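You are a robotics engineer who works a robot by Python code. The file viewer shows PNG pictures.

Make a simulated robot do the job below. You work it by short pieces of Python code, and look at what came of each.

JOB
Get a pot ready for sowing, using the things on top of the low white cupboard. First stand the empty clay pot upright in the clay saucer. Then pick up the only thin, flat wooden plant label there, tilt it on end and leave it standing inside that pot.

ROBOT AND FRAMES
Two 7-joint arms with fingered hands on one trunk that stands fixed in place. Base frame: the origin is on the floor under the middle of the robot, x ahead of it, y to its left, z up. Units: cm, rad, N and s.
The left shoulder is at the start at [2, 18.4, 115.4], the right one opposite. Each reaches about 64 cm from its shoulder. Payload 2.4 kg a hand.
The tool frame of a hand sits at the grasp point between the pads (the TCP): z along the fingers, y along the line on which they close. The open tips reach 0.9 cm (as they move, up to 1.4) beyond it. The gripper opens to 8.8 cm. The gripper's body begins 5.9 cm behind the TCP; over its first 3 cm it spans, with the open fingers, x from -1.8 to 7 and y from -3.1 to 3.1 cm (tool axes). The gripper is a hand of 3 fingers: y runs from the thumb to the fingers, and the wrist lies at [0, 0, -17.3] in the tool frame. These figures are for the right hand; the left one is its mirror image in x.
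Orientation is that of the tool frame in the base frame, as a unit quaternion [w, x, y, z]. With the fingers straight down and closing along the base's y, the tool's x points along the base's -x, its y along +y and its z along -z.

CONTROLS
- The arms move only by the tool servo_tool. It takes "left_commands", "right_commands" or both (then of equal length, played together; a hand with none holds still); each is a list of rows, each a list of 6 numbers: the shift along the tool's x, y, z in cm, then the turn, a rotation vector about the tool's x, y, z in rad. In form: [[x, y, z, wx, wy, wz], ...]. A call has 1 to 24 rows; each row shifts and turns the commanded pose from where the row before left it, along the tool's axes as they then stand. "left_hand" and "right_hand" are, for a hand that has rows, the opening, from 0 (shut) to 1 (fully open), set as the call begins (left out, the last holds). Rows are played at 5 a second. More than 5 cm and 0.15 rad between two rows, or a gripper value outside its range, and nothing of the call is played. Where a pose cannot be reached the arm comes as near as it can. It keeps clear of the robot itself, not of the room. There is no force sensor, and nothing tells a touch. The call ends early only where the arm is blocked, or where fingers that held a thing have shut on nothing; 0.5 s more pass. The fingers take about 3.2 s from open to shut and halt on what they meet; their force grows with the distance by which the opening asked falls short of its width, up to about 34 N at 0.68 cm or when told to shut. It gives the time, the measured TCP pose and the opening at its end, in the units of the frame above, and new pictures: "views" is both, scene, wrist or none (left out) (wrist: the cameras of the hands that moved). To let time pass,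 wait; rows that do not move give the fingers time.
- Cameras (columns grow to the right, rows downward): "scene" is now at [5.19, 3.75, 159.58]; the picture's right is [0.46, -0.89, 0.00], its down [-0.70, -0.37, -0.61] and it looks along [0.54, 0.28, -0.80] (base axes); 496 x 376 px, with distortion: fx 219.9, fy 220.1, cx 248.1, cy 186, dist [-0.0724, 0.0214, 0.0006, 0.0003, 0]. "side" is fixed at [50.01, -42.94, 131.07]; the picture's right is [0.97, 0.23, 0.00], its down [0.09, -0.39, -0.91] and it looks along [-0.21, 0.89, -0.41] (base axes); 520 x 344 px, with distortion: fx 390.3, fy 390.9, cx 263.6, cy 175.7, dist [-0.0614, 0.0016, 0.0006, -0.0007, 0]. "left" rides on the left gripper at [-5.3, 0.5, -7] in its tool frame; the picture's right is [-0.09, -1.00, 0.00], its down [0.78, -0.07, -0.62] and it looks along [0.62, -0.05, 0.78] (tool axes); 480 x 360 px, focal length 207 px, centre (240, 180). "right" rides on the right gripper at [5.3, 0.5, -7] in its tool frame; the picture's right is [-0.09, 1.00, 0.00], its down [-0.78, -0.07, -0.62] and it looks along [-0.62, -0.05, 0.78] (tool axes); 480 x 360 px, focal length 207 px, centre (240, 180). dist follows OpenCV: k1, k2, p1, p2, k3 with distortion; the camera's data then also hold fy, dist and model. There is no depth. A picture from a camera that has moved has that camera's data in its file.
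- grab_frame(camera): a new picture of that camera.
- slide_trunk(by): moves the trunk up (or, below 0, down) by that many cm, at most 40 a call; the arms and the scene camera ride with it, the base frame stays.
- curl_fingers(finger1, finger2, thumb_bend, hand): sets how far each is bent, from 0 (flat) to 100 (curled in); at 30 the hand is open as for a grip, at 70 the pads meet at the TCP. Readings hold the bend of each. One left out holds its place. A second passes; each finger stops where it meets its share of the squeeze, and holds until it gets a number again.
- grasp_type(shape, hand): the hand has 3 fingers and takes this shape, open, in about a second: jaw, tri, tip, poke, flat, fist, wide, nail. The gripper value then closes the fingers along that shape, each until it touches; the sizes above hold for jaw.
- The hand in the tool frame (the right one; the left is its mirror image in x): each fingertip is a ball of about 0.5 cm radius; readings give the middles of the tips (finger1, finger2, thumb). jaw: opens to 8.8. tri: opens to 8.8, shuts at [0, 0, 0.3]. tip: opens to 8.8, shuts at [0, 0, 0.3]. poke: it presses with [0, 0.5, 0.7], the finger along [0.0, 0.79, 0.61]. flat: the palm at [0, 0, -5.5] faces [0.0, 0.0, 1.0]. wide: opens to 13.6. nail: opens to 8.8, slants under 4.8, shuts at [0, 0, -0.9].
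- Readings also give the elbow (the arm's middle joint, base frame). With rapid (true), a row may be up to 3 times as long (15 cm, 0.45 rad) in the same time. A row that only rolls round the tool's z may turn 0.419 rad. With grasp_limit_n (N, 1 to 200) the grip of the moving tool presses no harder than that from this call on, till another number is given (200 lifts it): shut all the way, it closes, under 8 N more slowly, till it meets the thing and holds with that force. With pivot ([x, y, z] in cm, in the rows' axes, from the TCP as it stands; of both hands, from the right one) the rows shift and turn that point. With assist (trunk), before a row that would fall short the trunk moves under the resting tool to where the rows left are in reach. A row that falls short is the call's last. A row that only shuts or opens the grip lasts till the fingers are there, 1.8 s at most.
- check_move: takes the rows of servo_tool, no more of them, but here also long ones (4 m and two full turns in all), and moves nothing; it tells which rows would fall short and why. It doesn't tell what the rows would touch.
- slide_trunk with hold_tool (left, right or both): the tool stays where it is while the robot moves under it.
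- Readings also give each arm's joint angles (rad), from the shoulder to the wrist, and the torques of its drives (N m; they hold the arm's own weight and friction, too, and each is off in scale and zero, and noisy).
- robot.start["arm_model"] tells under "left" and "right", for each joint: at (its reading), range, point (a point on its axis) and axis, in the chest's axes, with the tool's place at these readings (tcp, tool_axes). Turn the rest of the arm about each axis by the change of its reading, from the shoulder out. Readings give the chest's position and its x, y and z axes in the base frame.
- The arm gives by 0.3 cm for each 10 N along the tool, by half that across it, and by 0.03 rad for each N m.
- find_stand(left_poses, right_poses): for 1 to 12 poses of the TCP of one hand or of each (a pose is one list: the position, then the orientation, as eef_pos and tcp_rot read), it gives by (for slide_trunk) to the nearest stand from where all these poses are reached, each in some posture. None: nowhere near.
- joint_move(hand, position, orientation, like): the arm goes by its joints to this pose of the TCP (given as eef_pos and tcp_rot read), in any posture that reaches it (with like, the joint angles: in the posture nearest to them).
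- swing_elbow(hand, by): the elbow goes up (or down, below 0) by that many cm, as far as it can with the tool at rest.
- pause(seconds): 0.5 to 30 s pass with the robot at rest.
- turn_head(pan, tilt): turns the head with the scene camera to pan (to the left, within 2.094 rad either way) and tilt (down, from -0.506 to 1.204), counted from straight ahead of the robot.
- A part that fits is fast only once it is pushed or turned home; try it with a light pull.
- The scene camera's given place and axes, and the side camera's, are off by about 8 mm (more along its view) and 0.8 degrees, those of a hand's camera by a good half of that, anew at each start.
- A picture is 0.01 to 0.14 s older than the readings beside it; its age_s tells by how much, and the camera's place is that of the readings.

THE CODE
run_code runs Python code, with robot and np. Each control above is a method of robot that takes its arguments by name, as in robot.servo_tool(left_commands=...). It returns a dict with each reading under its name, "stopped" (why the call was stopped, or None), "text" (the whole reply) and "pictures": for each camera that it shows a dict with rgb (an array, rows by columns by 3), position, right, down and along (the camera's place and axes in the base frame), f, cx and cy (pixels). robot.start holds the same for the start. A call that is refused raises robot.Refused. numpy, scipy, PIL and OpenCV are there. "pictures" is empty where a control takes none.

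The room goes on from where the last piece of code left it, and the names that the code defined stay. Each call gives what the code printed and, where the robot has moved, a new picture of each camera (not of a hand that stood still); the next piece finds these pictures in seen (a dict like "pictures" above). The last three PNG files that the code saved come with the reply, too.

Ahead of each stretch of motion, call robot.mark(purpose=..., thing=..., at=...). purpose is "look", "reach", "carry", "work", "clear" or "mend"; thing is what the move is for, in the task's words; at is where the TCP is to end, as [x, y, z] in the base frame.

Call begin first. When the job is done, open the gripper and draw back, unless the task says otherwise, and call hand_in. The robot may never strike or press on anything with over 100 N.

Request:
begin()

```text
The code runs in /workdir/runs/start0.
time_s: 0.0
left_eef_pos: [26.7, 30.32, 115.32]
left_tcp_rot: [0.0, 0.0, 1.0, 0.001]
left_width: 8.79
left_shape: jaw
left_bend: [30.0, 30.0, 30.0]
left_fingertips: [[-0.8, 4.89, 0.33], [0.83, 4.9, 0.33], [0.03, -5.05, 0.28]]
left_joint angles: [2.948, -0.056, -0.56, 1.824, 0.161, -1.187, 0.965]
left_joint torques: [5.26, -1.73, -0.21, -1.49, 0.02, 0.02, 0.04]
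left_elbow: [8.92, 18.63, 138.5]
right_eef_pos: [27.26, 4.67, 114.22]
right_tcp_rot: [0.001, -0.001, 1.0, 0.0]
right_width: 8.8
right_shape: jaw
right_bend: [30.0, 30.0, 30.0]
right_fingertips: [[0.73, 4.91, 0.37], [-0.79, 4.9, 0.41], [0.07, -4.99, 0.31]]
right_joint angles: [2.616, -0.103, 0.974, 1.466, -0.389, -1.304, -0.536]
right_joint torques: [4.6, 3.35, 0.98, -2.01, 0.08, -0.03, -0.01]
right_elbow: [15.09, -13.97, 135.24]
trunk travel left (down, up): [-36.8, 46.2]
chest position: [-0.05, -0.0, 115.49]
chest axes: [[1.0, 0.0004, -0.0002], [-0.0004, 1.0, -0.0001], [0.0002, 0.0001, 1.0]]
head pan, tilt: [0.48, 0.92]
at 0 s; pictures: scene, right, left, side
```

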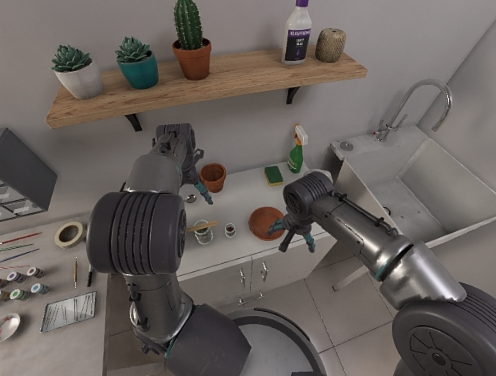

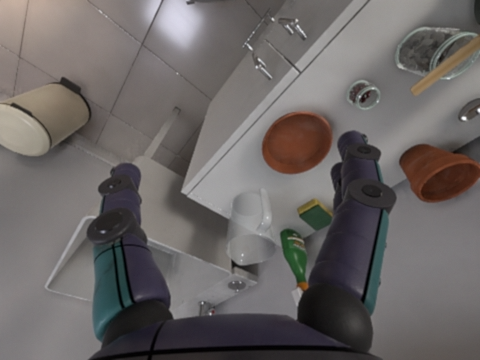

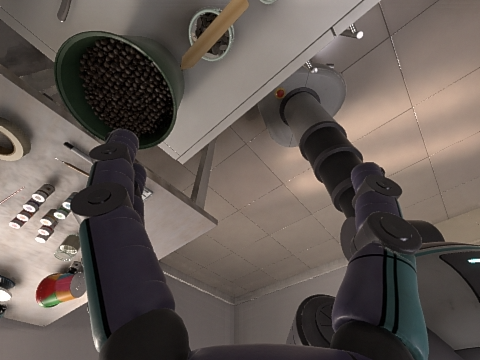

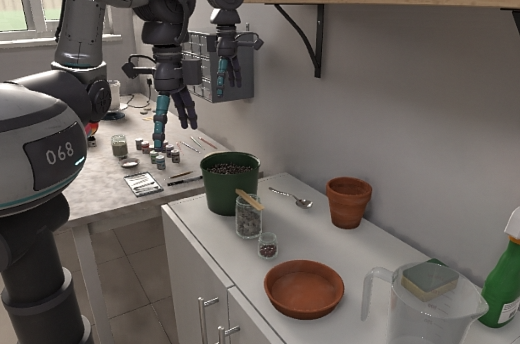

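```python
from PIL import Image
import cv2
S=robot.start
print(S.keys())
P0=S['pictures']
for k,v in P0.items():
    print(k,{a:(b if a!='rgb' else b.shape) for a,b in v.items()})
print(S['arm_model'])
def up(img,name,box=None,s=3):
    im=Image.fromarray(img)
    if box: im=im.crop(box)
    im=im.resize((im.width*s,im.height*s),Image.BICUBIC); im.save(name)
up(P0['side']['rgb'],'a.png',s=3)
up(P0['scene']['rgb'],'b.png',(150,120,350,280),s=6)
up(P0['right']['rgb'],'c.png',(240,0,480,260),s=5)
```

```text
dict_keys(['stopped', 'text', 'time_s', 'left_eef_pos', 'left_tcp_rot', 'left_width', 'left_shape', 'left_bend', 'left_fingertips', 'left_joint angles', 'left_joint torques', 'left_elbow', 'right_eef_pos', 'right_tcp_rot', 'right_width', 'right_shape', 'right_bend', 'right_fingertips', 'right_joint angles', 'right_joint torques', 'right_elbow', 'trunk travel left (down, up)', 'chest position', 'chest axes', 'head pan, tilt', 'pictures', 'arm_model'])
scene {'position': array([  5.19,   3.75, 159.58]), 'right': array([ 0.4626, -0.8866,  0.    ]), 'down': array([-0.705 , -0.3678, -0.6064]), 'along': array([ 0.5376,  0.2805, -0.7952]), 'f': 219.9, 'cx': 248.1, 'cy': 186.0, 'fy': 220.1, 'dist': array([-0.0724,  0.0214,  0.0006,  0.0003,  0.    ]), 'model': 'radial', 'age_s': 0.094, 'rgb': (376, 496, 3)}
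right {'position': array([ 21.85,   5.12, 121.25]), 'right': array([8.380e-02, 9.965e-01, 6.000e-04]), 'down': array([ 0.7791, -0.0658,  0.6234]), 'along': array([ 0.6213, -0.0518, -0.7819]), 'f': 206.7, 'cx': 240.0, 'cy': 180.0, 'age_s': 0.071, 'rgb': (360, 480, 3)}
left {'position': array([ 31.92,  30.68, 122.31]), 'right': array([ 8.520e-02, -9.963e-01, -3.000e-04]), 'down': array([-0.7801, -0.0669,  0.6222]), 'along': array([-0.6199, -0.0528, -0.7829]), 'f': 206.7, 'cx': 240.0, 'cy': 180.0, 'age_s': 0.078, 'rgb': (360, 480, 3)}
side {'position': array([ 50.01, -42.94, 131.07]), 'right': array([0.9733, 0.2296, 0.    ]), 'down': array([ 0.0931, -0.3946, -0.9141]), 'along': array([-0.2099,  0.8897, -0.4055]), 'f': 390.3, 'cx': 263.6, 'cy': 175.7, 'fy': 390.9, 'dist': array([-0.0614,  0.0016,  0.0006, -0.0007,  0.    ]), 'model': 'radial', 'age_s': 0.068, 'rgb': (344, 520, 3)}
{'left': {'at': [2.94856, -0.05655, -0.56077, 1.82369, 0.16127, -1.18752, 0.96517], 'range': [[-1.15192, 2.96706], [-0.40143, 2.56563], [-2.56563, 2.56563], [0.03491, 2.51327], [-2.86234, 2.86234], [-2.00713, 2.00713], [-3.00197, 3.00197]], 'point': [[1.98, 12.31, 0.02], [1.98, 18.42, 0.03], [3.35, 18.02, 7.06], [8.74, 18.46, 23.12], [15.17, 22.4, 22.87], [26.61, 30.33, 17.26], [26.61, 30.33, 11.76]], 'axis': [[0.0, -1.0, -0.0001], [-0.9815, 0.0, 0.1916], [-0.1913, 0.0566, -0.9799], [-0.5128, 0.8455, 0.1489], [-0.7624, -0.5283, 0.3737], [0.5695, -0.822, 0.0], [-0.0001, -0.0001, 1.0]], 'slides': [False, False, False, False, False, False, False], 'tcp': [26.62, 30.33, -0.04], 'tool_axes': [[-1.0, -0.0003, -0.0001], [-0.0003, 1.0, 0.0001], [0.0001, 0.0001, -1.0]]}, 'right': {'at': [2.61642, -0.10332, 0.97459, 1.46555, -0.38938, -1.30324, -0.53651], 'range': [[-1.15192, 2.96706], [-0.40143, 2.56563], [-2.56563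, 2.56563], [0.03491, 2.51327], [-2.86234, 2.86234], [-2.00713, 2.00713], [-3.00197, 3.00197]], 'point': [[1.98, -12.33, 0.02], [1.98, -18.44, 0.02], [5.55, -17.7, 6.2], [15.06, -13.82, 19.68], [19.72, -7.92, 20.16], [27.13, 4.54, 16.22], [27.14, 4.54, 10.72]], 'axis': [[0.0, -1.0, -0.0001], [0.8653, 0.0, -0.5012], [0.4985, 0.1031, 0.8607], [-0.7451, 0.5585, 0.3646], [0.493, 0.8294, -0.2629], [0.8599, -0.5105, 0.0018], [0.0023, 0.0004, -1.0]], 'slides': [False, False, False, False, False, False, False], 'tcp': [27.17, 4.54, -1.09], 'tool_axes': [[-1.0, -0.0006, -0.0023], [-0.0006, 1.0, 0.0004], [0.0023, 0.0004, -1.0]]}}
at 0 s; pictures: a.png, b.png, c.png
```

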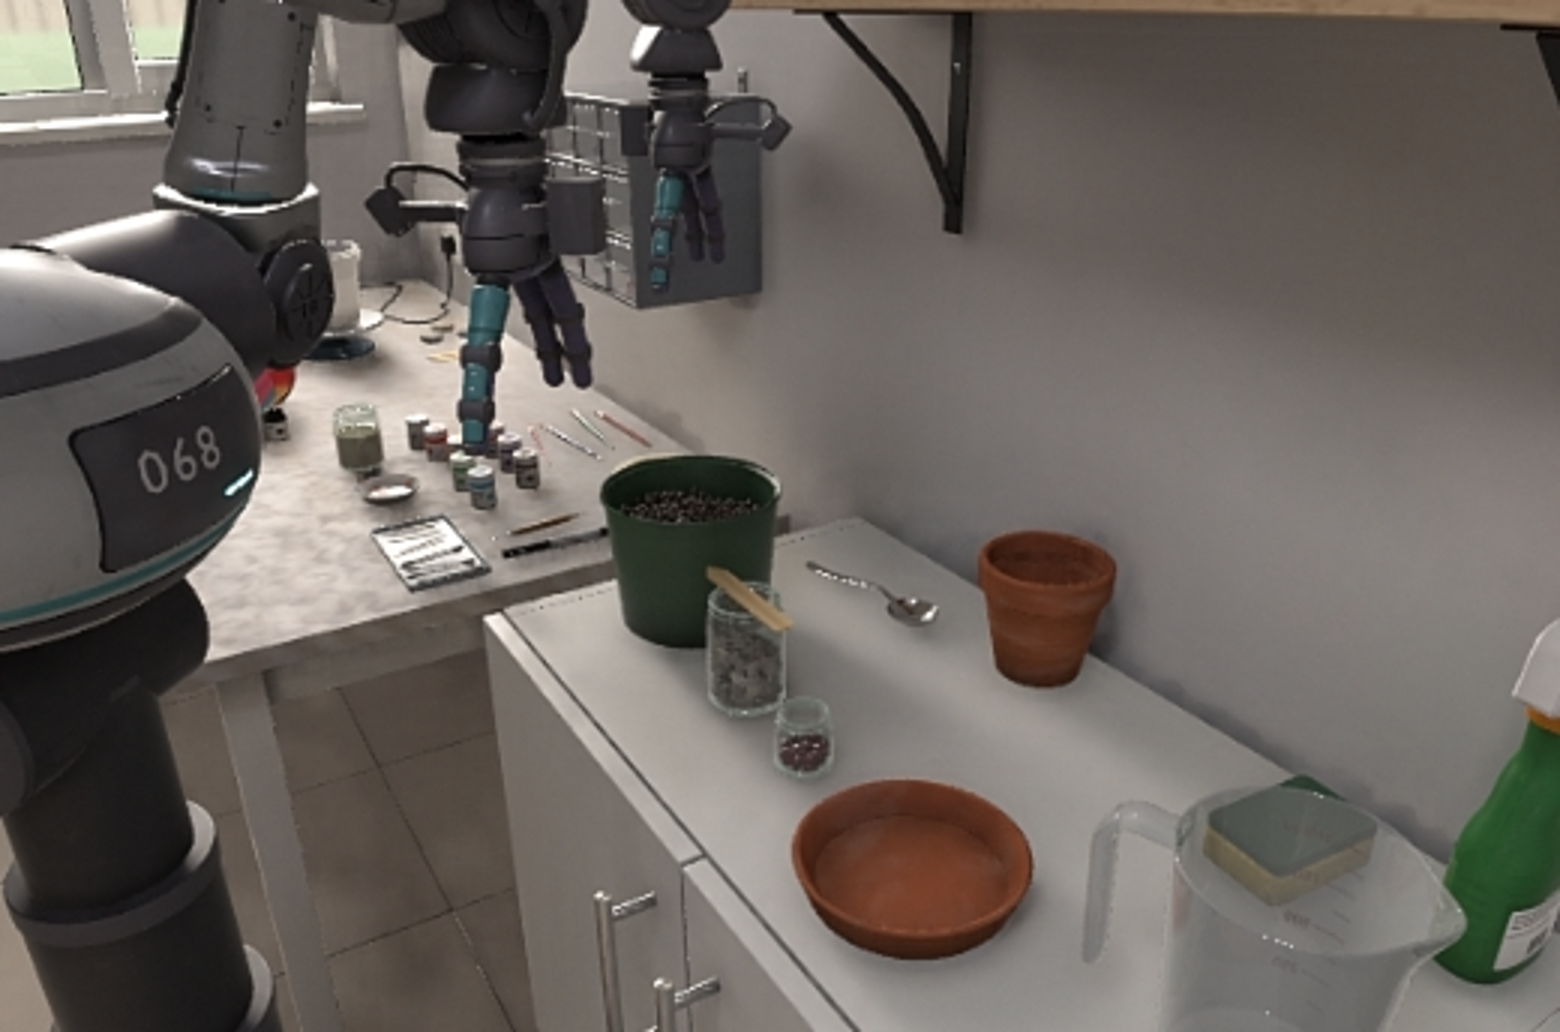

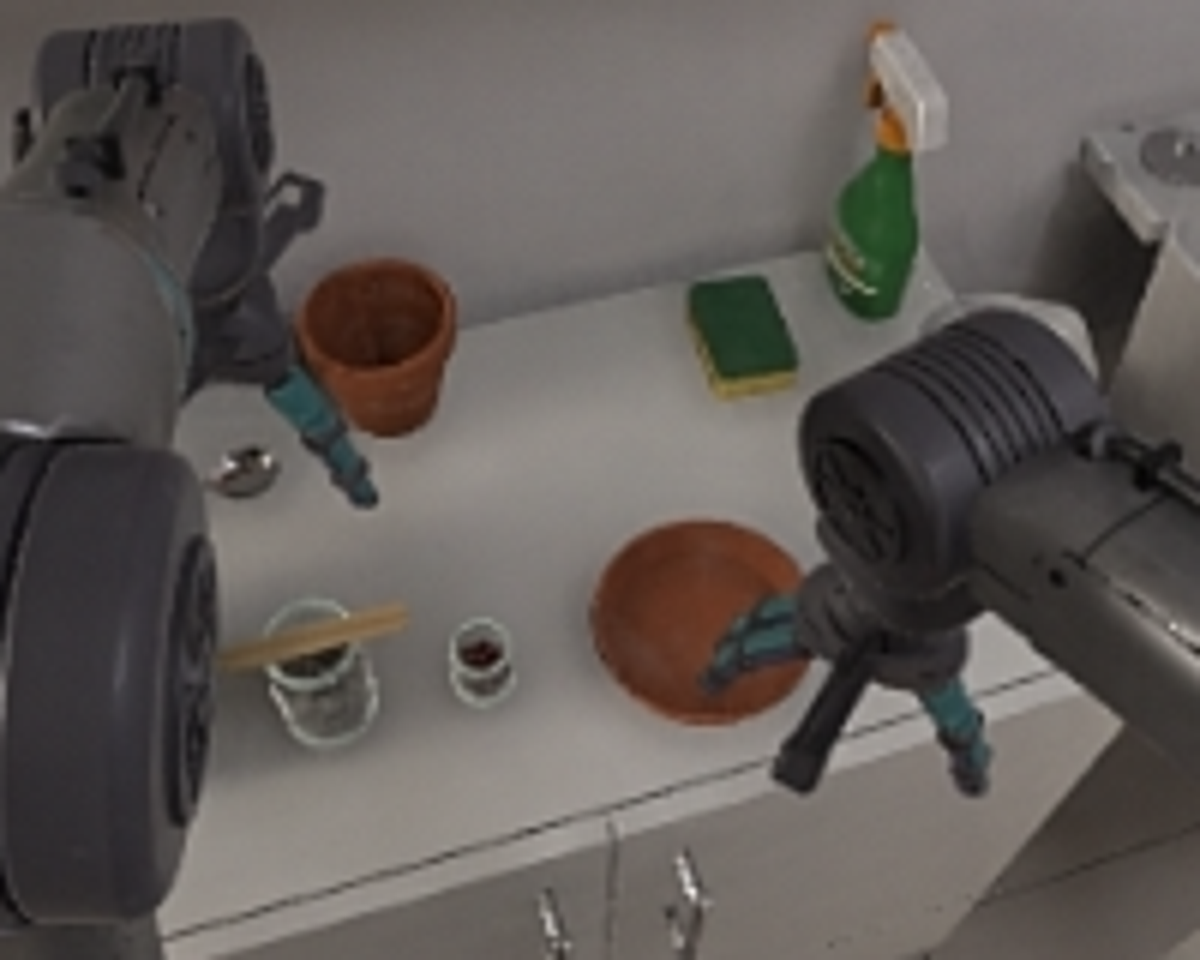

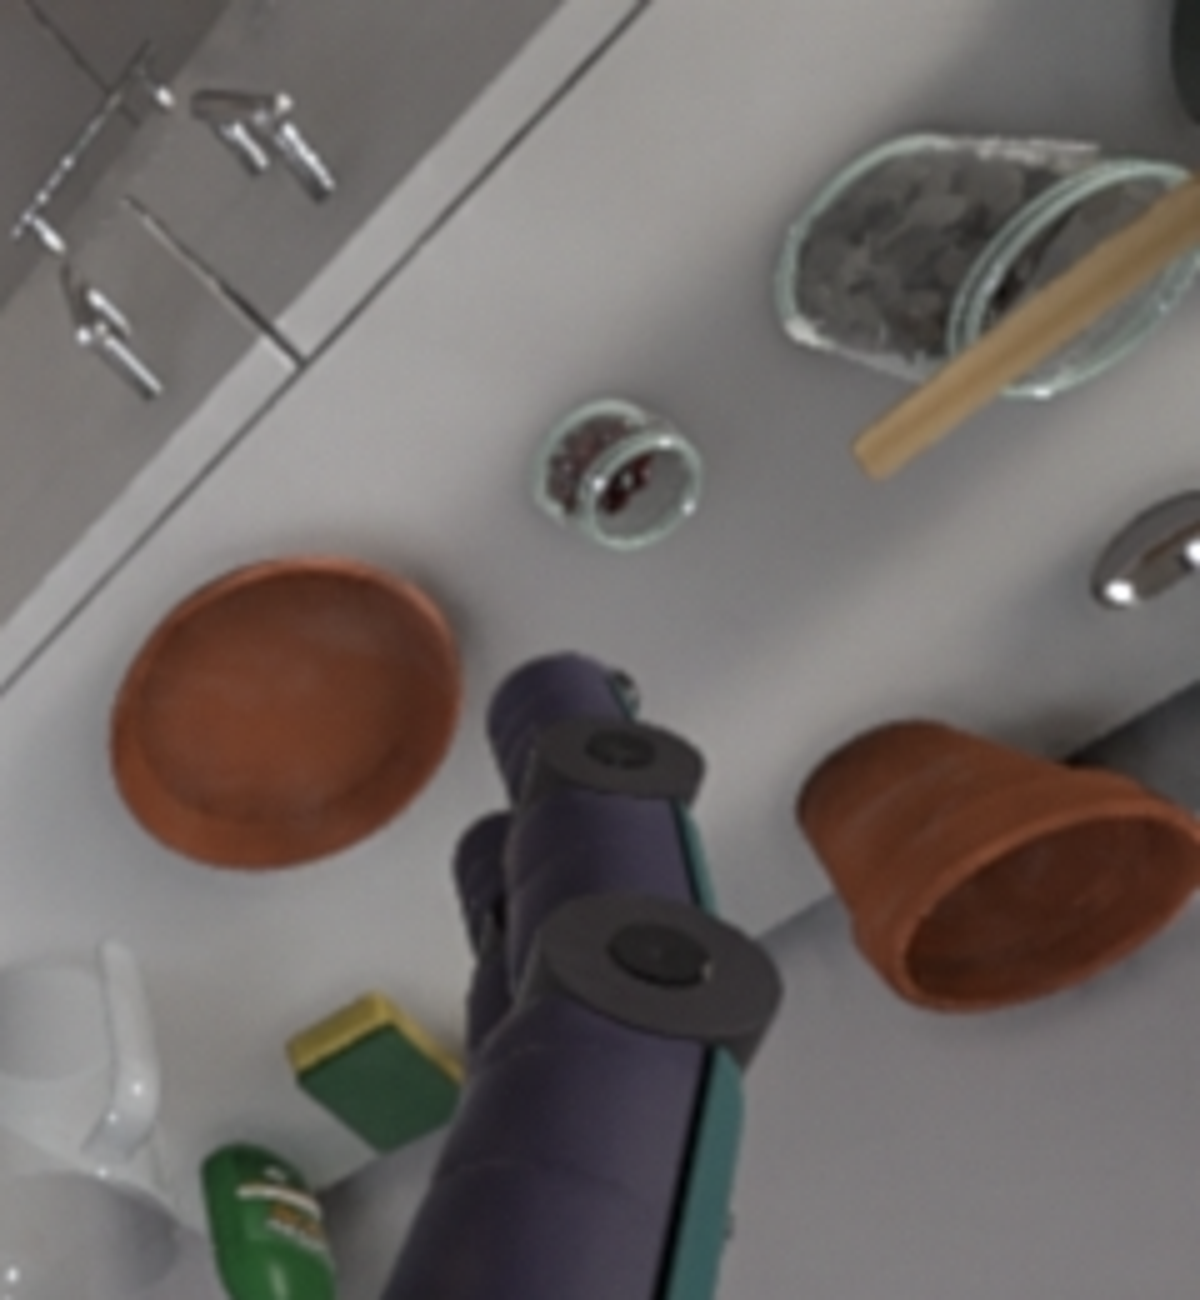

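```python
from scipy.spatial.transform import Rotation as Rot
from scipy.optimize import least_squares
from PIL import ImageDraw
def K(c): return np.array([[c['f'],0,c['cx']],[0,c.get('fy',c['f']),c['cy']],[0,0,1.]])
def Rm(c): return np.array([c['right'],c['down'],c['along']])
def proj(c,X):
    X=np.atleast_2d(np.array(X,float)); Y=(X-c['position'])@Rm(c).T
    d=np.array(c.get('dist',np.zeros(5)),float)
    return cv2.projectPoints(Y,np.zeros(3),np.zeros(3),K(c),d)[0][:,0]
def ray(c,uv):
    d=np.array(c.get('dist',np.zeros(5)),float)
    p=cv2.undistortPoints(np.array([[uv]],float),K(c),d)[0,0]
    r=np.array([p[0],p[1],1])@Rm(c); return r/np.linalg.norm(r)
def onz(c,uv,z):
    r=ray(c,uv); return c['position']+r*(z-c['position'][2])/r[2]
def tri(obs):
    A=np.zeros((3,3));b=np.zeros(3)
    for c,uv in obs:
        r=ray(c,uv);M=np.eye(3)-np.outer(r,r);A+=M;b+=M@c['position']
    X=np.linalg.solve(A,b)
    return X,[np.round(proj(c,X)[0]-uv,1) for c,uv in obs]
def avg(cam,n=6):
    fs=[robot.grab_frame(camera=cam)['pictures'][cam] for _ in range(n)]
    c=dict(fs[-1]); c['rgb']=np.mean([f['rgb'] for f in fs],0).round().astype(np.uint8); return c
def zoom(c,name,box,s=8,pts=None,grid=True,gain=1.0):
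    a=np.clip(c['rgb'].astype(float)*gain,0,255).astype(np.uint8)
    im=Image.fromarray(a).crop(box); im=im.resize((im.width*s,im.height*s),Image.BICUBIC)
    d=ImageDraw.Draw(im)
    if grid:
        for u in range((box[0]+9)//10*10,box[2],10):
            x=(u-box[0]+.5)*s; d.line([x,0,x,8],fill='yellow'); d.text((x+2,8),str(u),fill='yellow')
            for v in range((box[1]+9)//10*10,box[3],10):
                y=(v-box[1]+.5)*s; d.ellipse([x-1,y-1,x+1,y+1],fill='yellow')
        for v in range((box[1]+9)//10*10,box[3],10):
            y=(v-box[1]+.5)*s; d.line([0,y,8,y],fill='yellow'); d.text((10,y-4),str(v),fill='yellow')
    if pts is not None:
        for p in pts:
            x=(p[0]-box[0]+.5)*s;y=(p[1]-box[1]+.5)*s; d.ellipse([x-1.5,y-1.5,x+1.5,y+1.5],fill='cyan')
    im.save(name)
A0={k:avg(k) for k in ['scene','side','right','left']}
zoom(A0['side'],'a.png',(220,165,390,325),s=7,gain=1.3)
zoom(A0['scene'],'b.png',(180,155,300,255),s=10,gain=1.3)
zoom(A0['left'],'c.png',(150,0,290,100),s=8,gain=1.3)
```

```text
at 0 s; pictures: a.png, b.png, c.png
```

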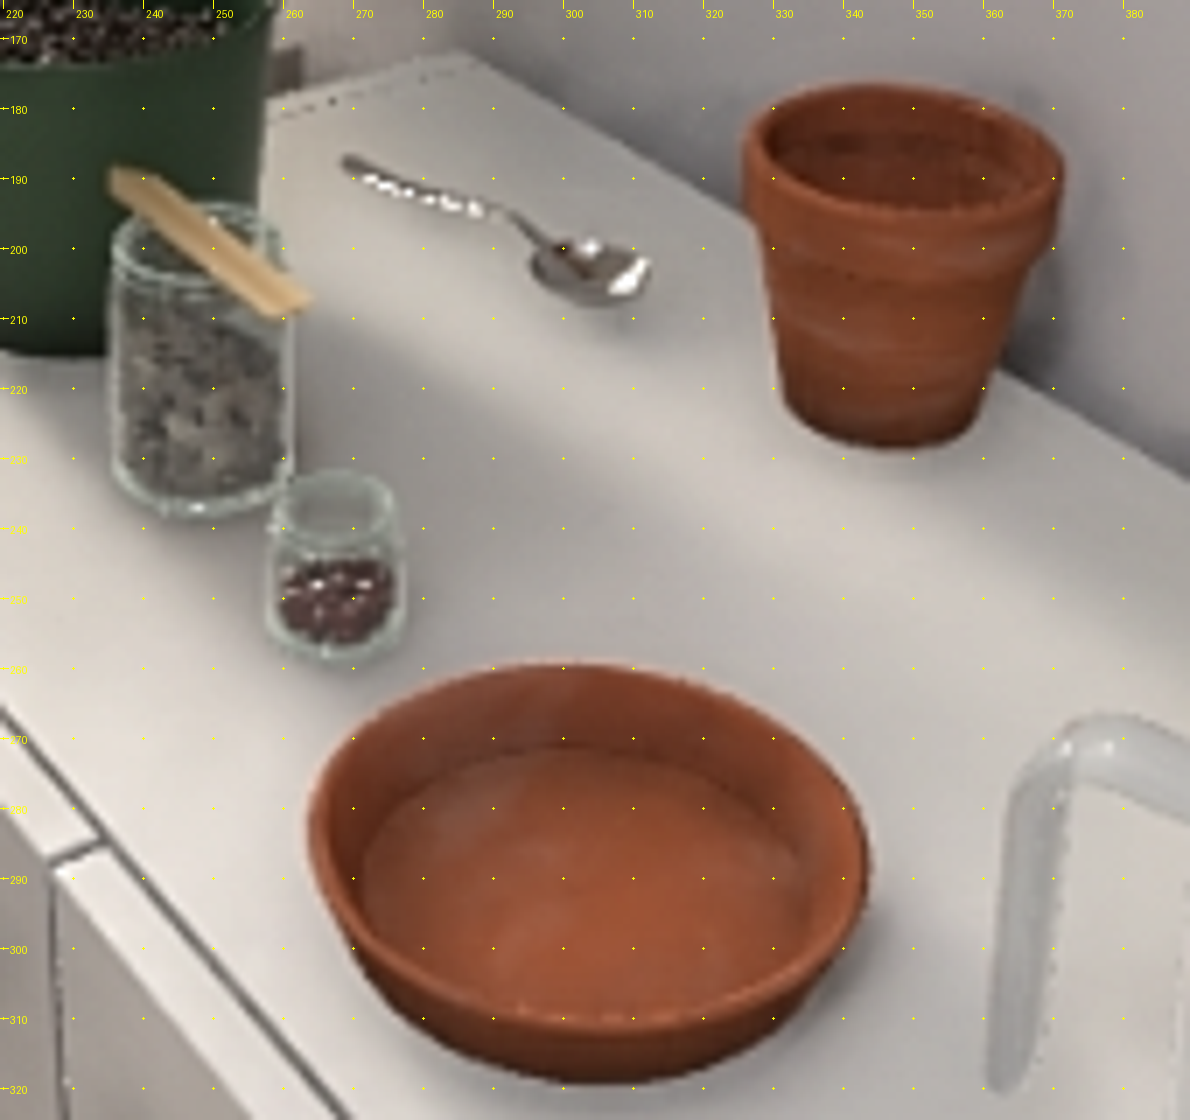

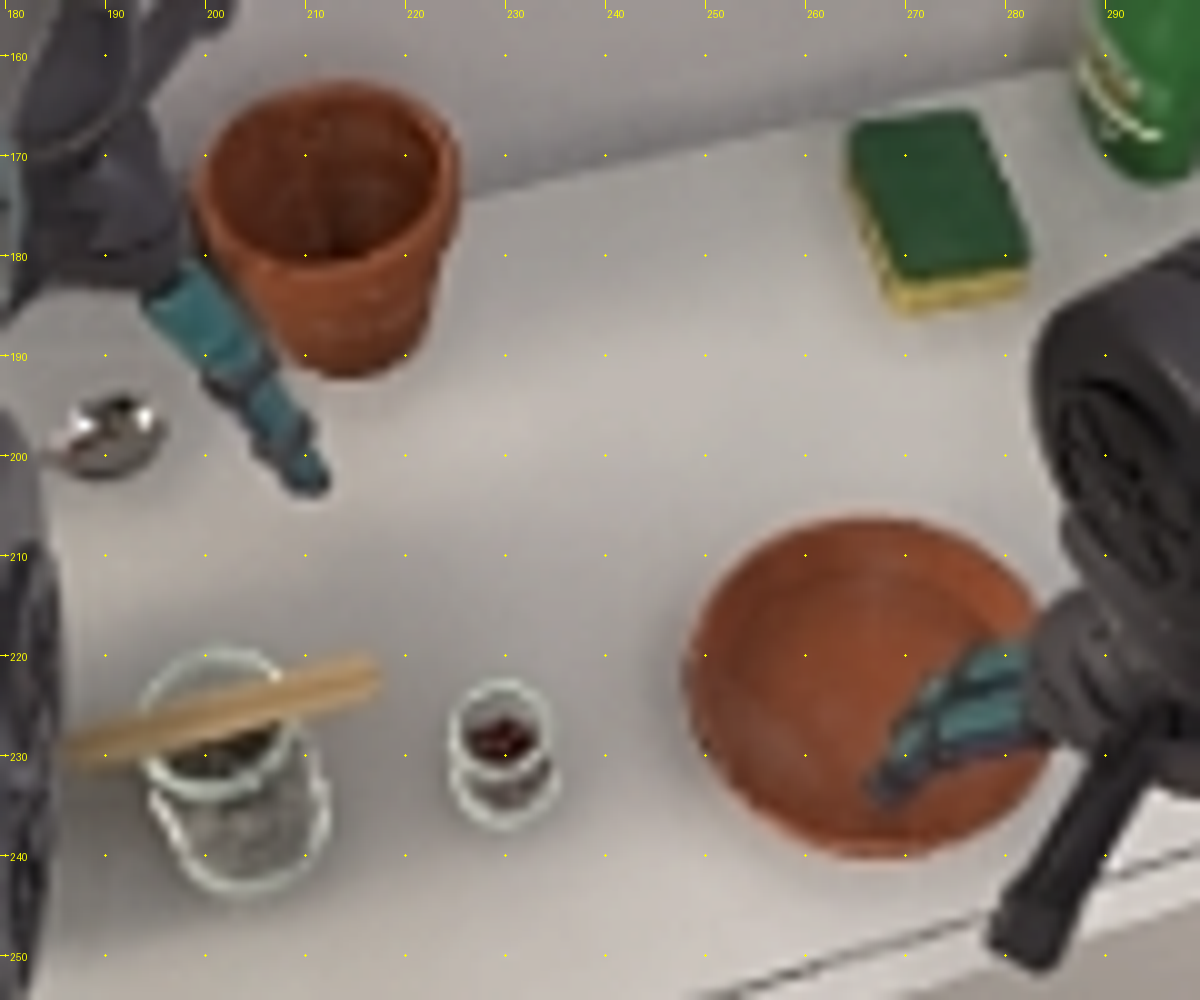

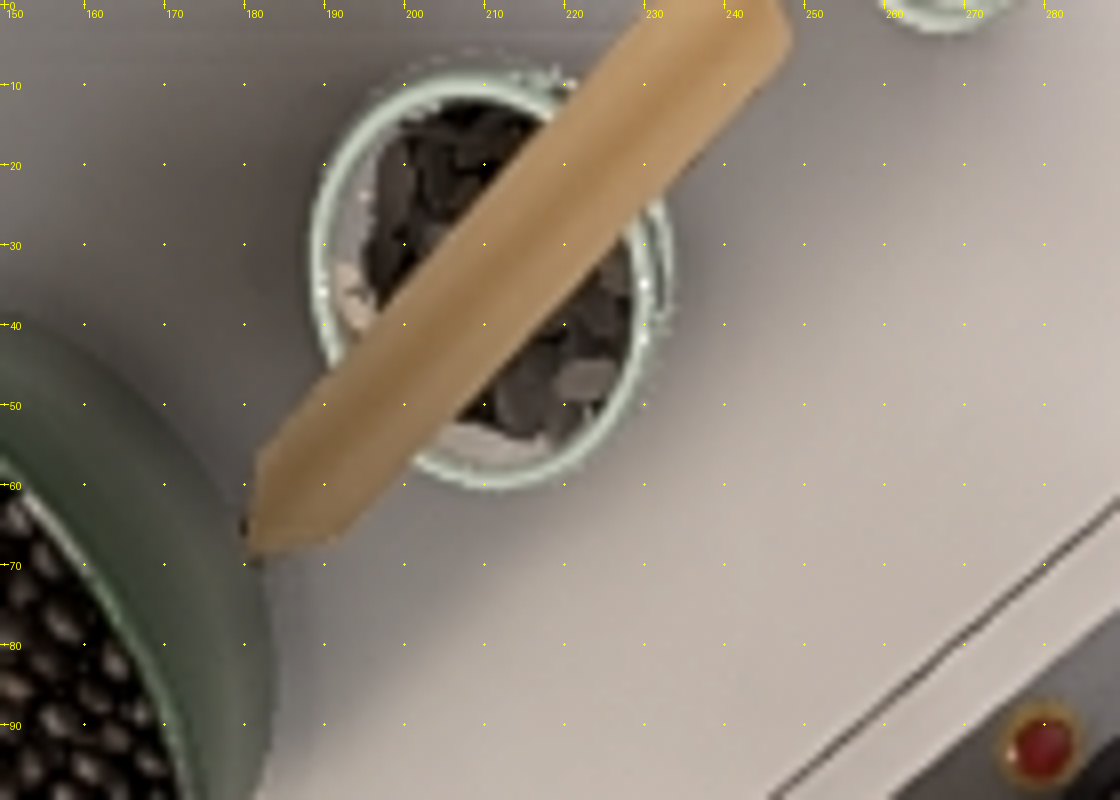

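```python
zoom(A0['right'],'a.png',(340,10,480,130),s=8,gain=1.3)
zoom(A0['right'],'b.png',(380,125,480,215),s=10,gain=1.3)
zoom(A0['right'],'c.png',(230,40,350,185),s=8,gain=1.3)
sc,sd,cr,cl=[A0[k] for k in ['scene','side','right','left']]
print('gap',tri([(sd,(234.2,284.2)),(cr,(300.3,71.9)),(sc,(251.5,255))]))
print('lab front corner',tri([(sd,(258,209.8)),(cr,(410.5,88.5)),(sc,(217.5,224)),(cl,(248.5,4.5))]))
print('lab back corner',tri([(sd,(264,207.2)),(cr,(415.1,95.5)),(sc,(216.5,220))]))
print('lab tip',tri([(sd,(235,189)),(cl,(181,69))]))
print('pot rim',tri([(sd,(348.7,186.3)),(sc,(212.3,172)),(cr,(450,180))]))
print('saucer rim',tri([(sd,(303.7,285.5)),(sc,(266.5,223)),(cr,(296.8,142))]))
```

```text
gap (array([30.60715682, 15.36429592, 80.78162122]), [array([ 1.4, -0.6]), array([1.4, 0.2]), array([0.6, 1.3])])
lab front corner (array([32.34492909, 29.68914159, 89.6364958 ]), [array([3.2, 0.7]), array([4.3, 0.8]), array([1.1, 0.9]), array([-0.1,  7.7])])
lab back corner (array([33.12131926, 30.55812724, 90.03231288]), [array([1.6, 0.2]), array([ 5.4, -0.3]), array([1.1, 1.6])])
lab tip (array([24.56329496, 38.30007218, 89.78877855]), [array([3.3, 0.4]), array([1.7, 6.3])])
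pot rim (array([50.71857362, 44.26183213, 90.40201157]), [array([0.7, 1.2]), array([-0.1,  1.8]), array([3.8, 3.5])])
saucer rim (array([43.9943797 , 15.715583  , 82.49386476]), [array([0.3, 0.2]), array([0.4, 1.5]), array([2.1, 1.9])])
at 0 s; pictures: a.png, b.png, c.png
```

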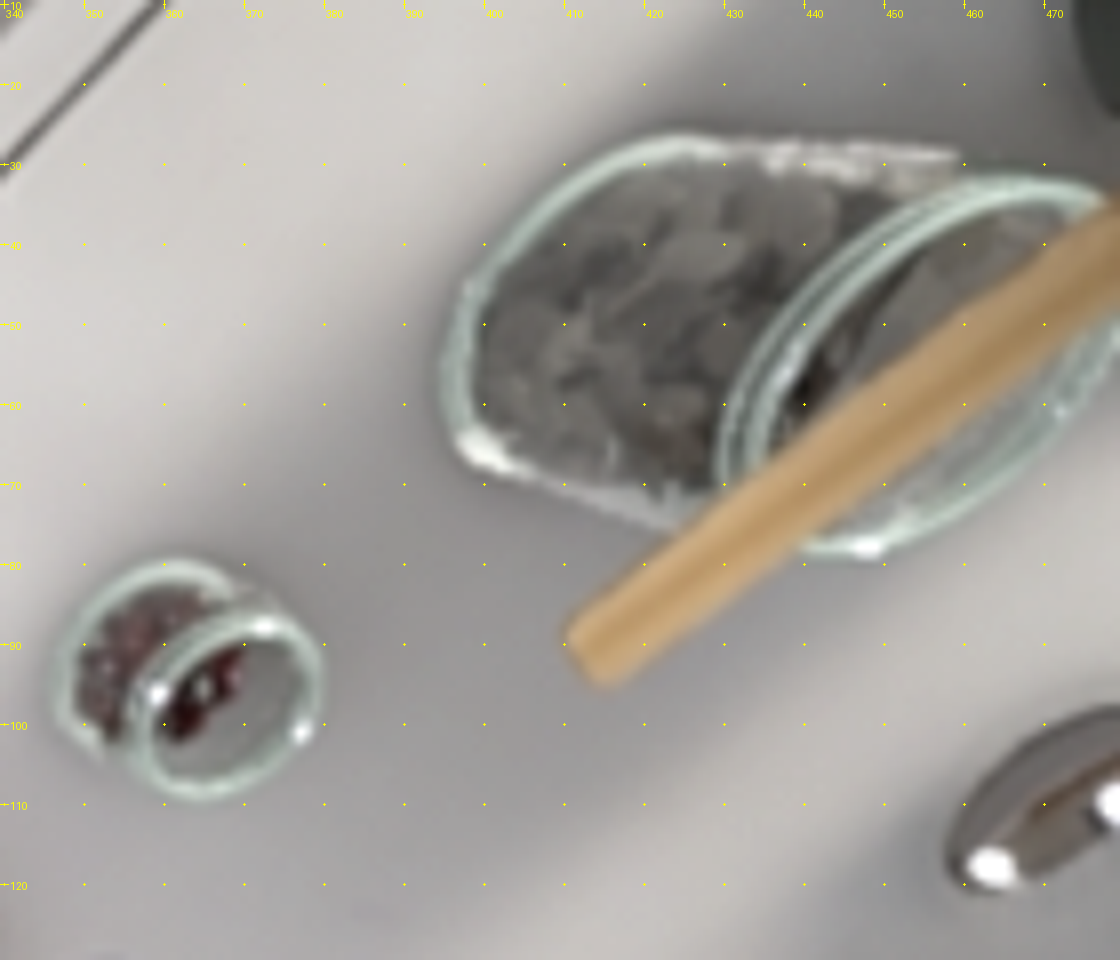

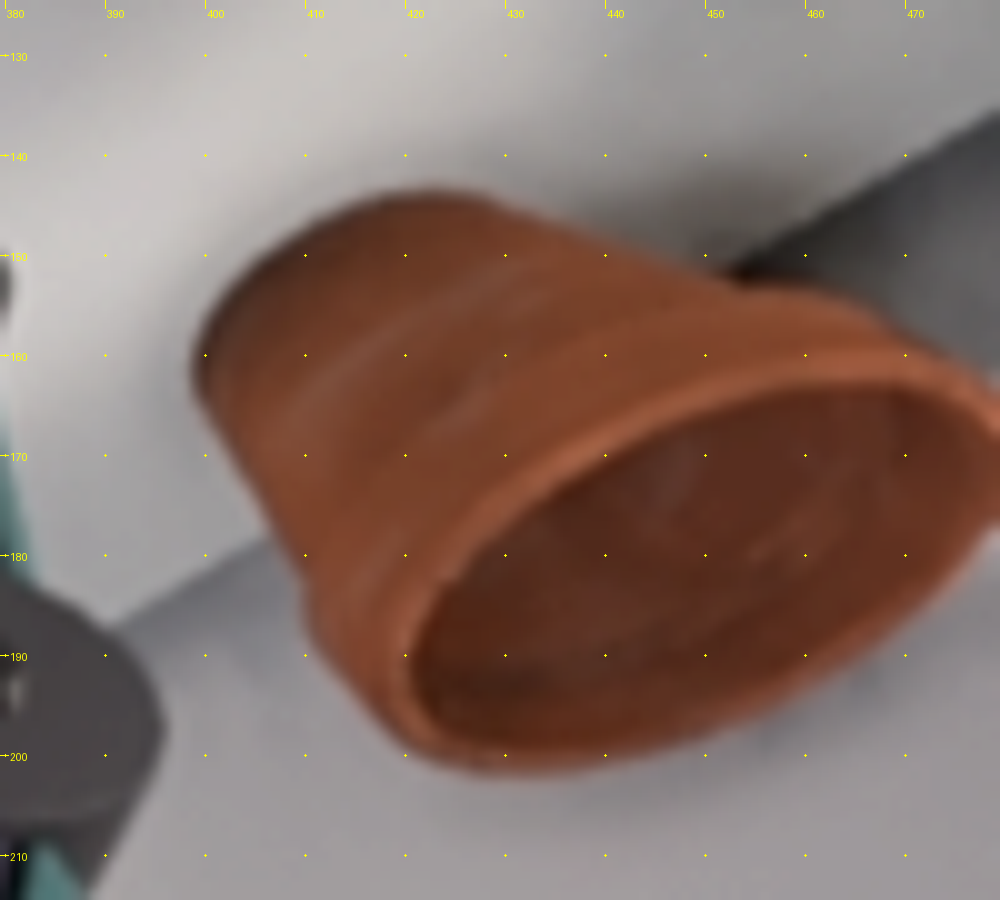

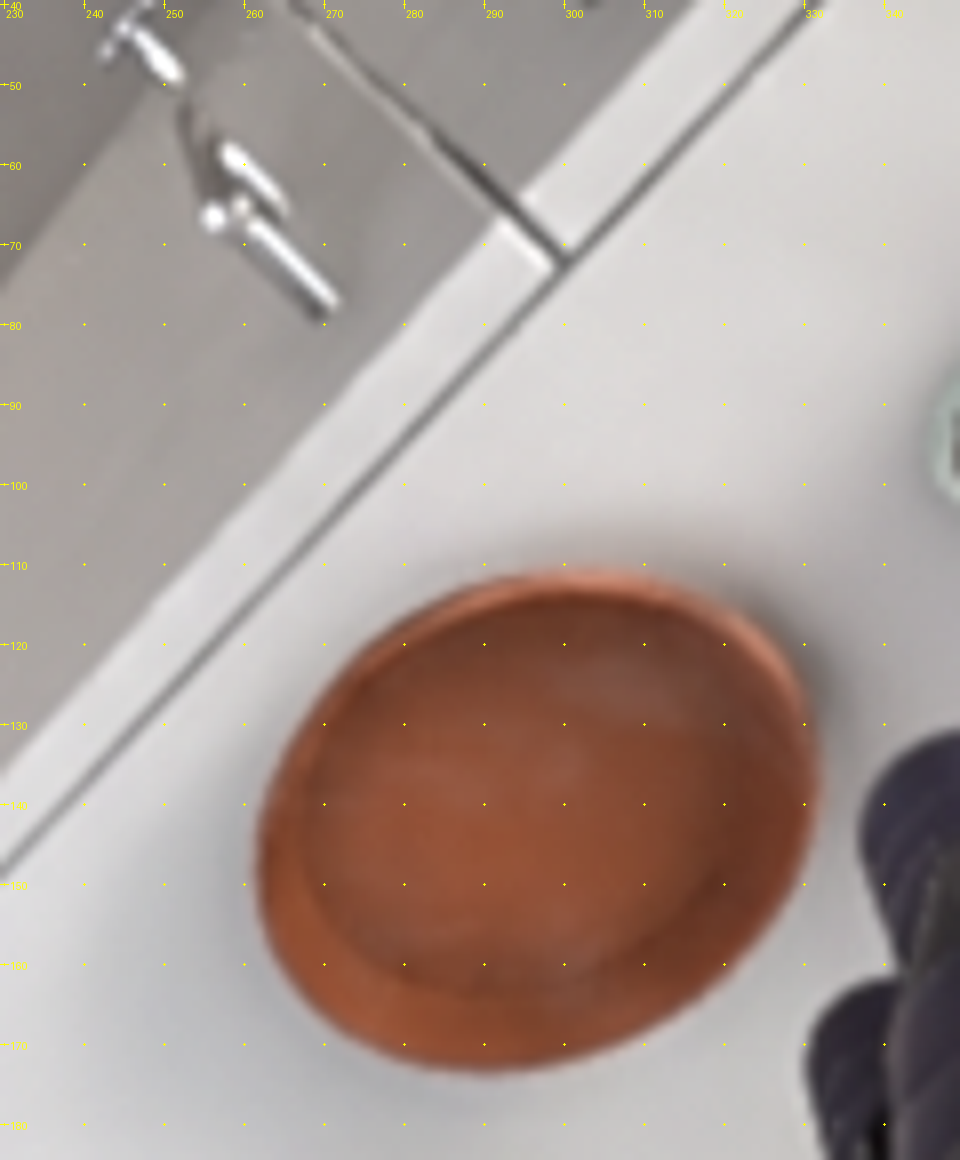

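```python
def Rq(q): return Rot.from_quat([q[1],q[2],q[3],q[0]]).as_matrix()
def qR(R): q=Rot.from_matrix(R).as_quat(); return [q[3],q[0],q[1],q[2]]
def tips(r,h): return np.array(r[h+'_eef_pos'])+np.array(r[h+'_fingertips'])@Rq(r[h+'_tcp_rot']).T
T=np.vstack([tips(S,'left'),tips(S,'right')]); print(T)
print(proj(sd,T),proj(sc,T),proj(cl,T[:3]),proj(cr,T[3:]))
zoom(sd,'a.png',(140,60,260,160),s=10,gain=1.6,pts=proj(sd,T))
zoom(sc,'b.png',(190,180,330,270),s=9,gain=1.5,pts=proj(sc,T))
zoom(cl,'c.png',(0,0,480,240),s=3,gain=1.6,pts=proj(cl,T[:3]))
```

```text
[[ 27.5         35.21065022 114.99978065]
 [ 25.87        35.2206502  114.99980065]
 [ 26.67        25.2705701  115.02990057]
 [ 26.52092294   9.57853092 113.84853092]
 [ 28.04101686   9.57157102 113.81157102]
 [ 27.20060026  -0.3201294  113.9098706 ]]
[[244.48981893  87.72619353]
 [236.98009425  87.37215788]
 [225.5068817   97.73147324]
 [191.88574126 128.06299316]
 [201.33511958 128.97296624]
 [166.39056283 150.19214364]] [[179.91723099 184.9784485 ]
 [175.8953377  189.48001253]
 [210.26943452 202.39037221]
 [268.92236734 232.77801904]
 [271.6732804  227.44964321]
 [311.89981554 249.32839382]] [[117.13788677 144.72496932]
 [127.24343097 177.03238989]
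 [350.6084094  178.38343406]] [[358.03104071 149.00511915]
 [348.48544504 177.66369341]
 [129.91674175 178.91127996]]
at 0 s; pictures: a.png, b.png, c.png
```

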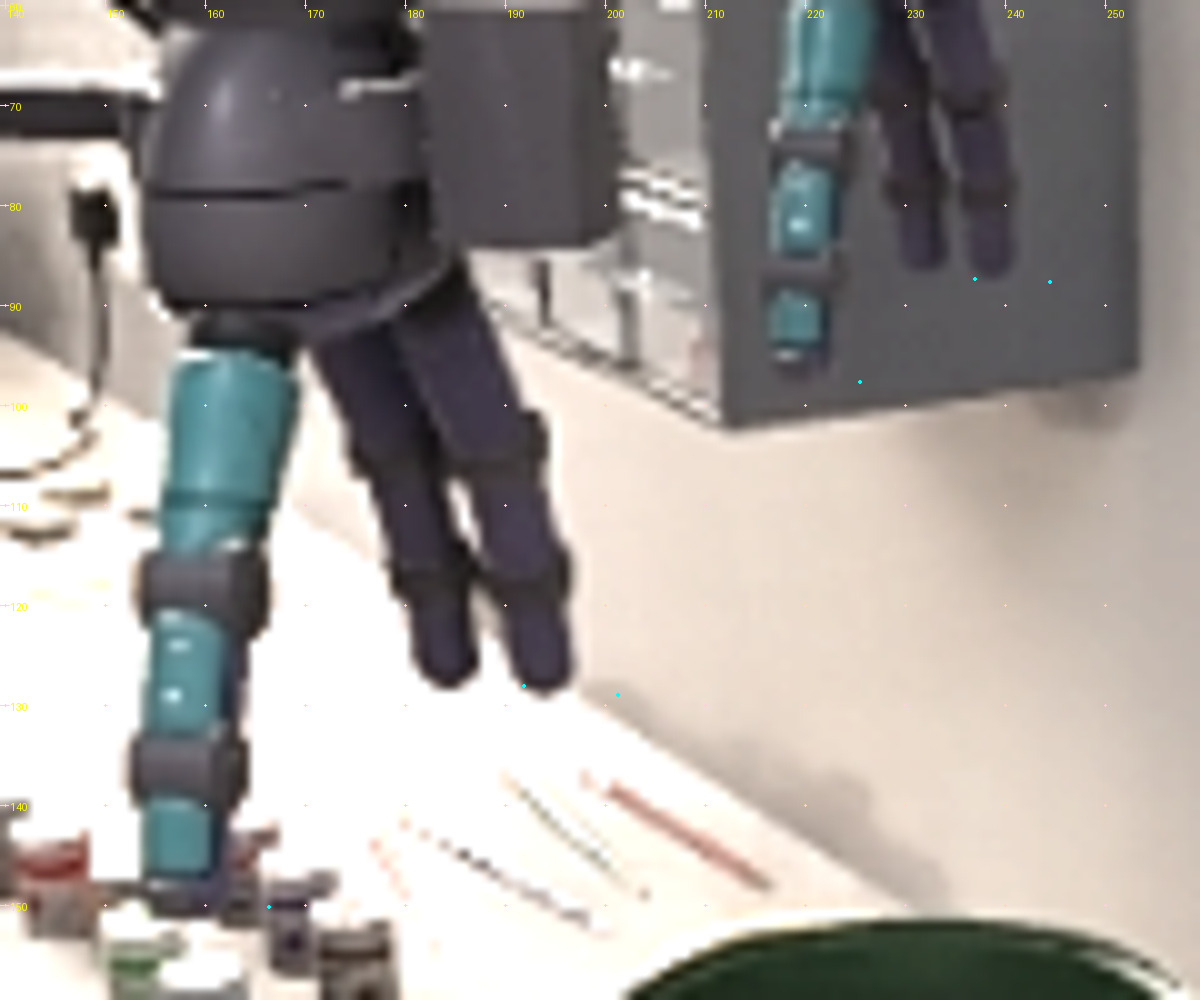

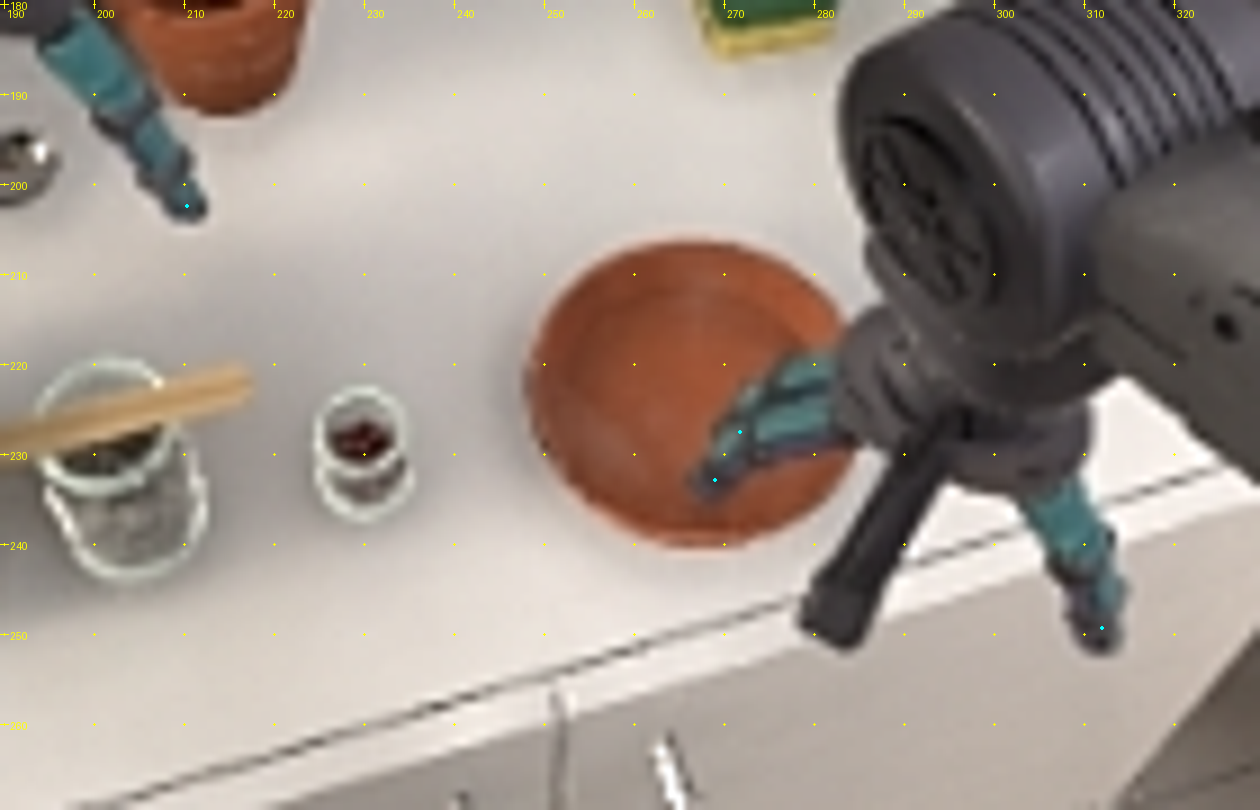

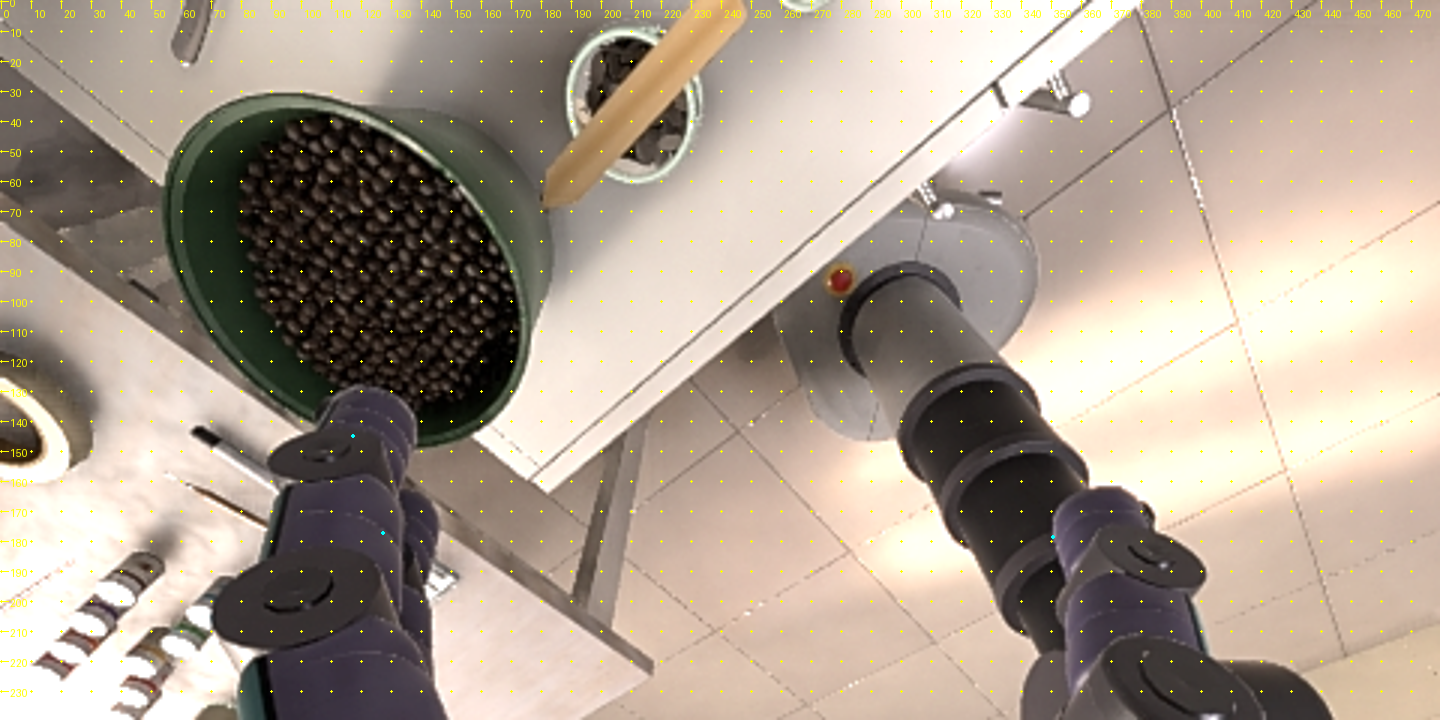

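```python
from scipy import ndimage as ndi
def sil(c,box,excl=lambda u,v:False,n=50,th=0.5):
    a=c['rgb'][box[1]:box[3],box[0]:box[2]].astype(np.float32)
    s=6
    # blue-ish channel deficit
    m=(a[...,0]-a[...,2])/(a[...,0]+a[...,2]+10)
    m=cv2.resize(m,None,fx=s,fy=s,interpolation=cv2.INTER_CUBIC)
    b=(m>0.20).astype(np.uint8)
    cs,_=cv2.findContours(b,cv2.RETR_EXTERNAL,cv2.CHAIN_APPROX_NONE)
    k=max(cs,key=cv2.contourArea)[:,0].astype(float)
    k=(k+.5)/s-.5+box[:2]
    k=k[np.linspace(0,len(k)-1,n,endpoint=False).astype(int)]
    return np.array([p for p in k if not excl(*p)])
SP={'side':sil(sd,(315,168,380,238)),'scene':sil(sc,(195,158,232,198),lambda u,v:u<208 and v>173),'right':sil(cr,(392,136,480,210),lambda u,v:u>477)}
SS={'side':sil(sd,(258,257,350,325)),'scene':sil(sc,(242,200,290,245),lambda u,v:u>265 and 214<v<236),'right':sil(cr,(255,104,336,180))}
def mont(items,name):
    ims=[]
    for it in items:
        zoom(it[0],'t.jpg',*it[1:3],pts=it[3] if len(it)>3 else None,gain=1.3); ims.append(Image.open('t.jpg').copy())
    W=sum(i.width for i in ims);H=max(i.height for i in ims)
    o=Image.new('RGB',(W,H));x=0
    for i in ims:o.paste(i,(x,0));x+=i.width
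    o.save(name)
mont([(sd,(315,168,380,238),7,SP['side']),(sc,(190,155,235,200),10,SP['scene']),(cr,(392,136,480,210),6,SP['right'])],'a.png')
mont([(sd,(258,250,350,325),6,SS['side']),(sc,(242,200,290,245),10,SS['scene']),(cr,(255,104,336,180),6,SS['right'])],'b.png')
mont([(cr,(95,150,160,215),6),(cr,(320,120,390,200),6),(cl,(315,10,350,45),8),(cl,(160,145,195,175),8),(sd,(152,195,182,220),8)],'c.png')
```

```text
at 0 s; pictures: a.png, b.png, c.png
```

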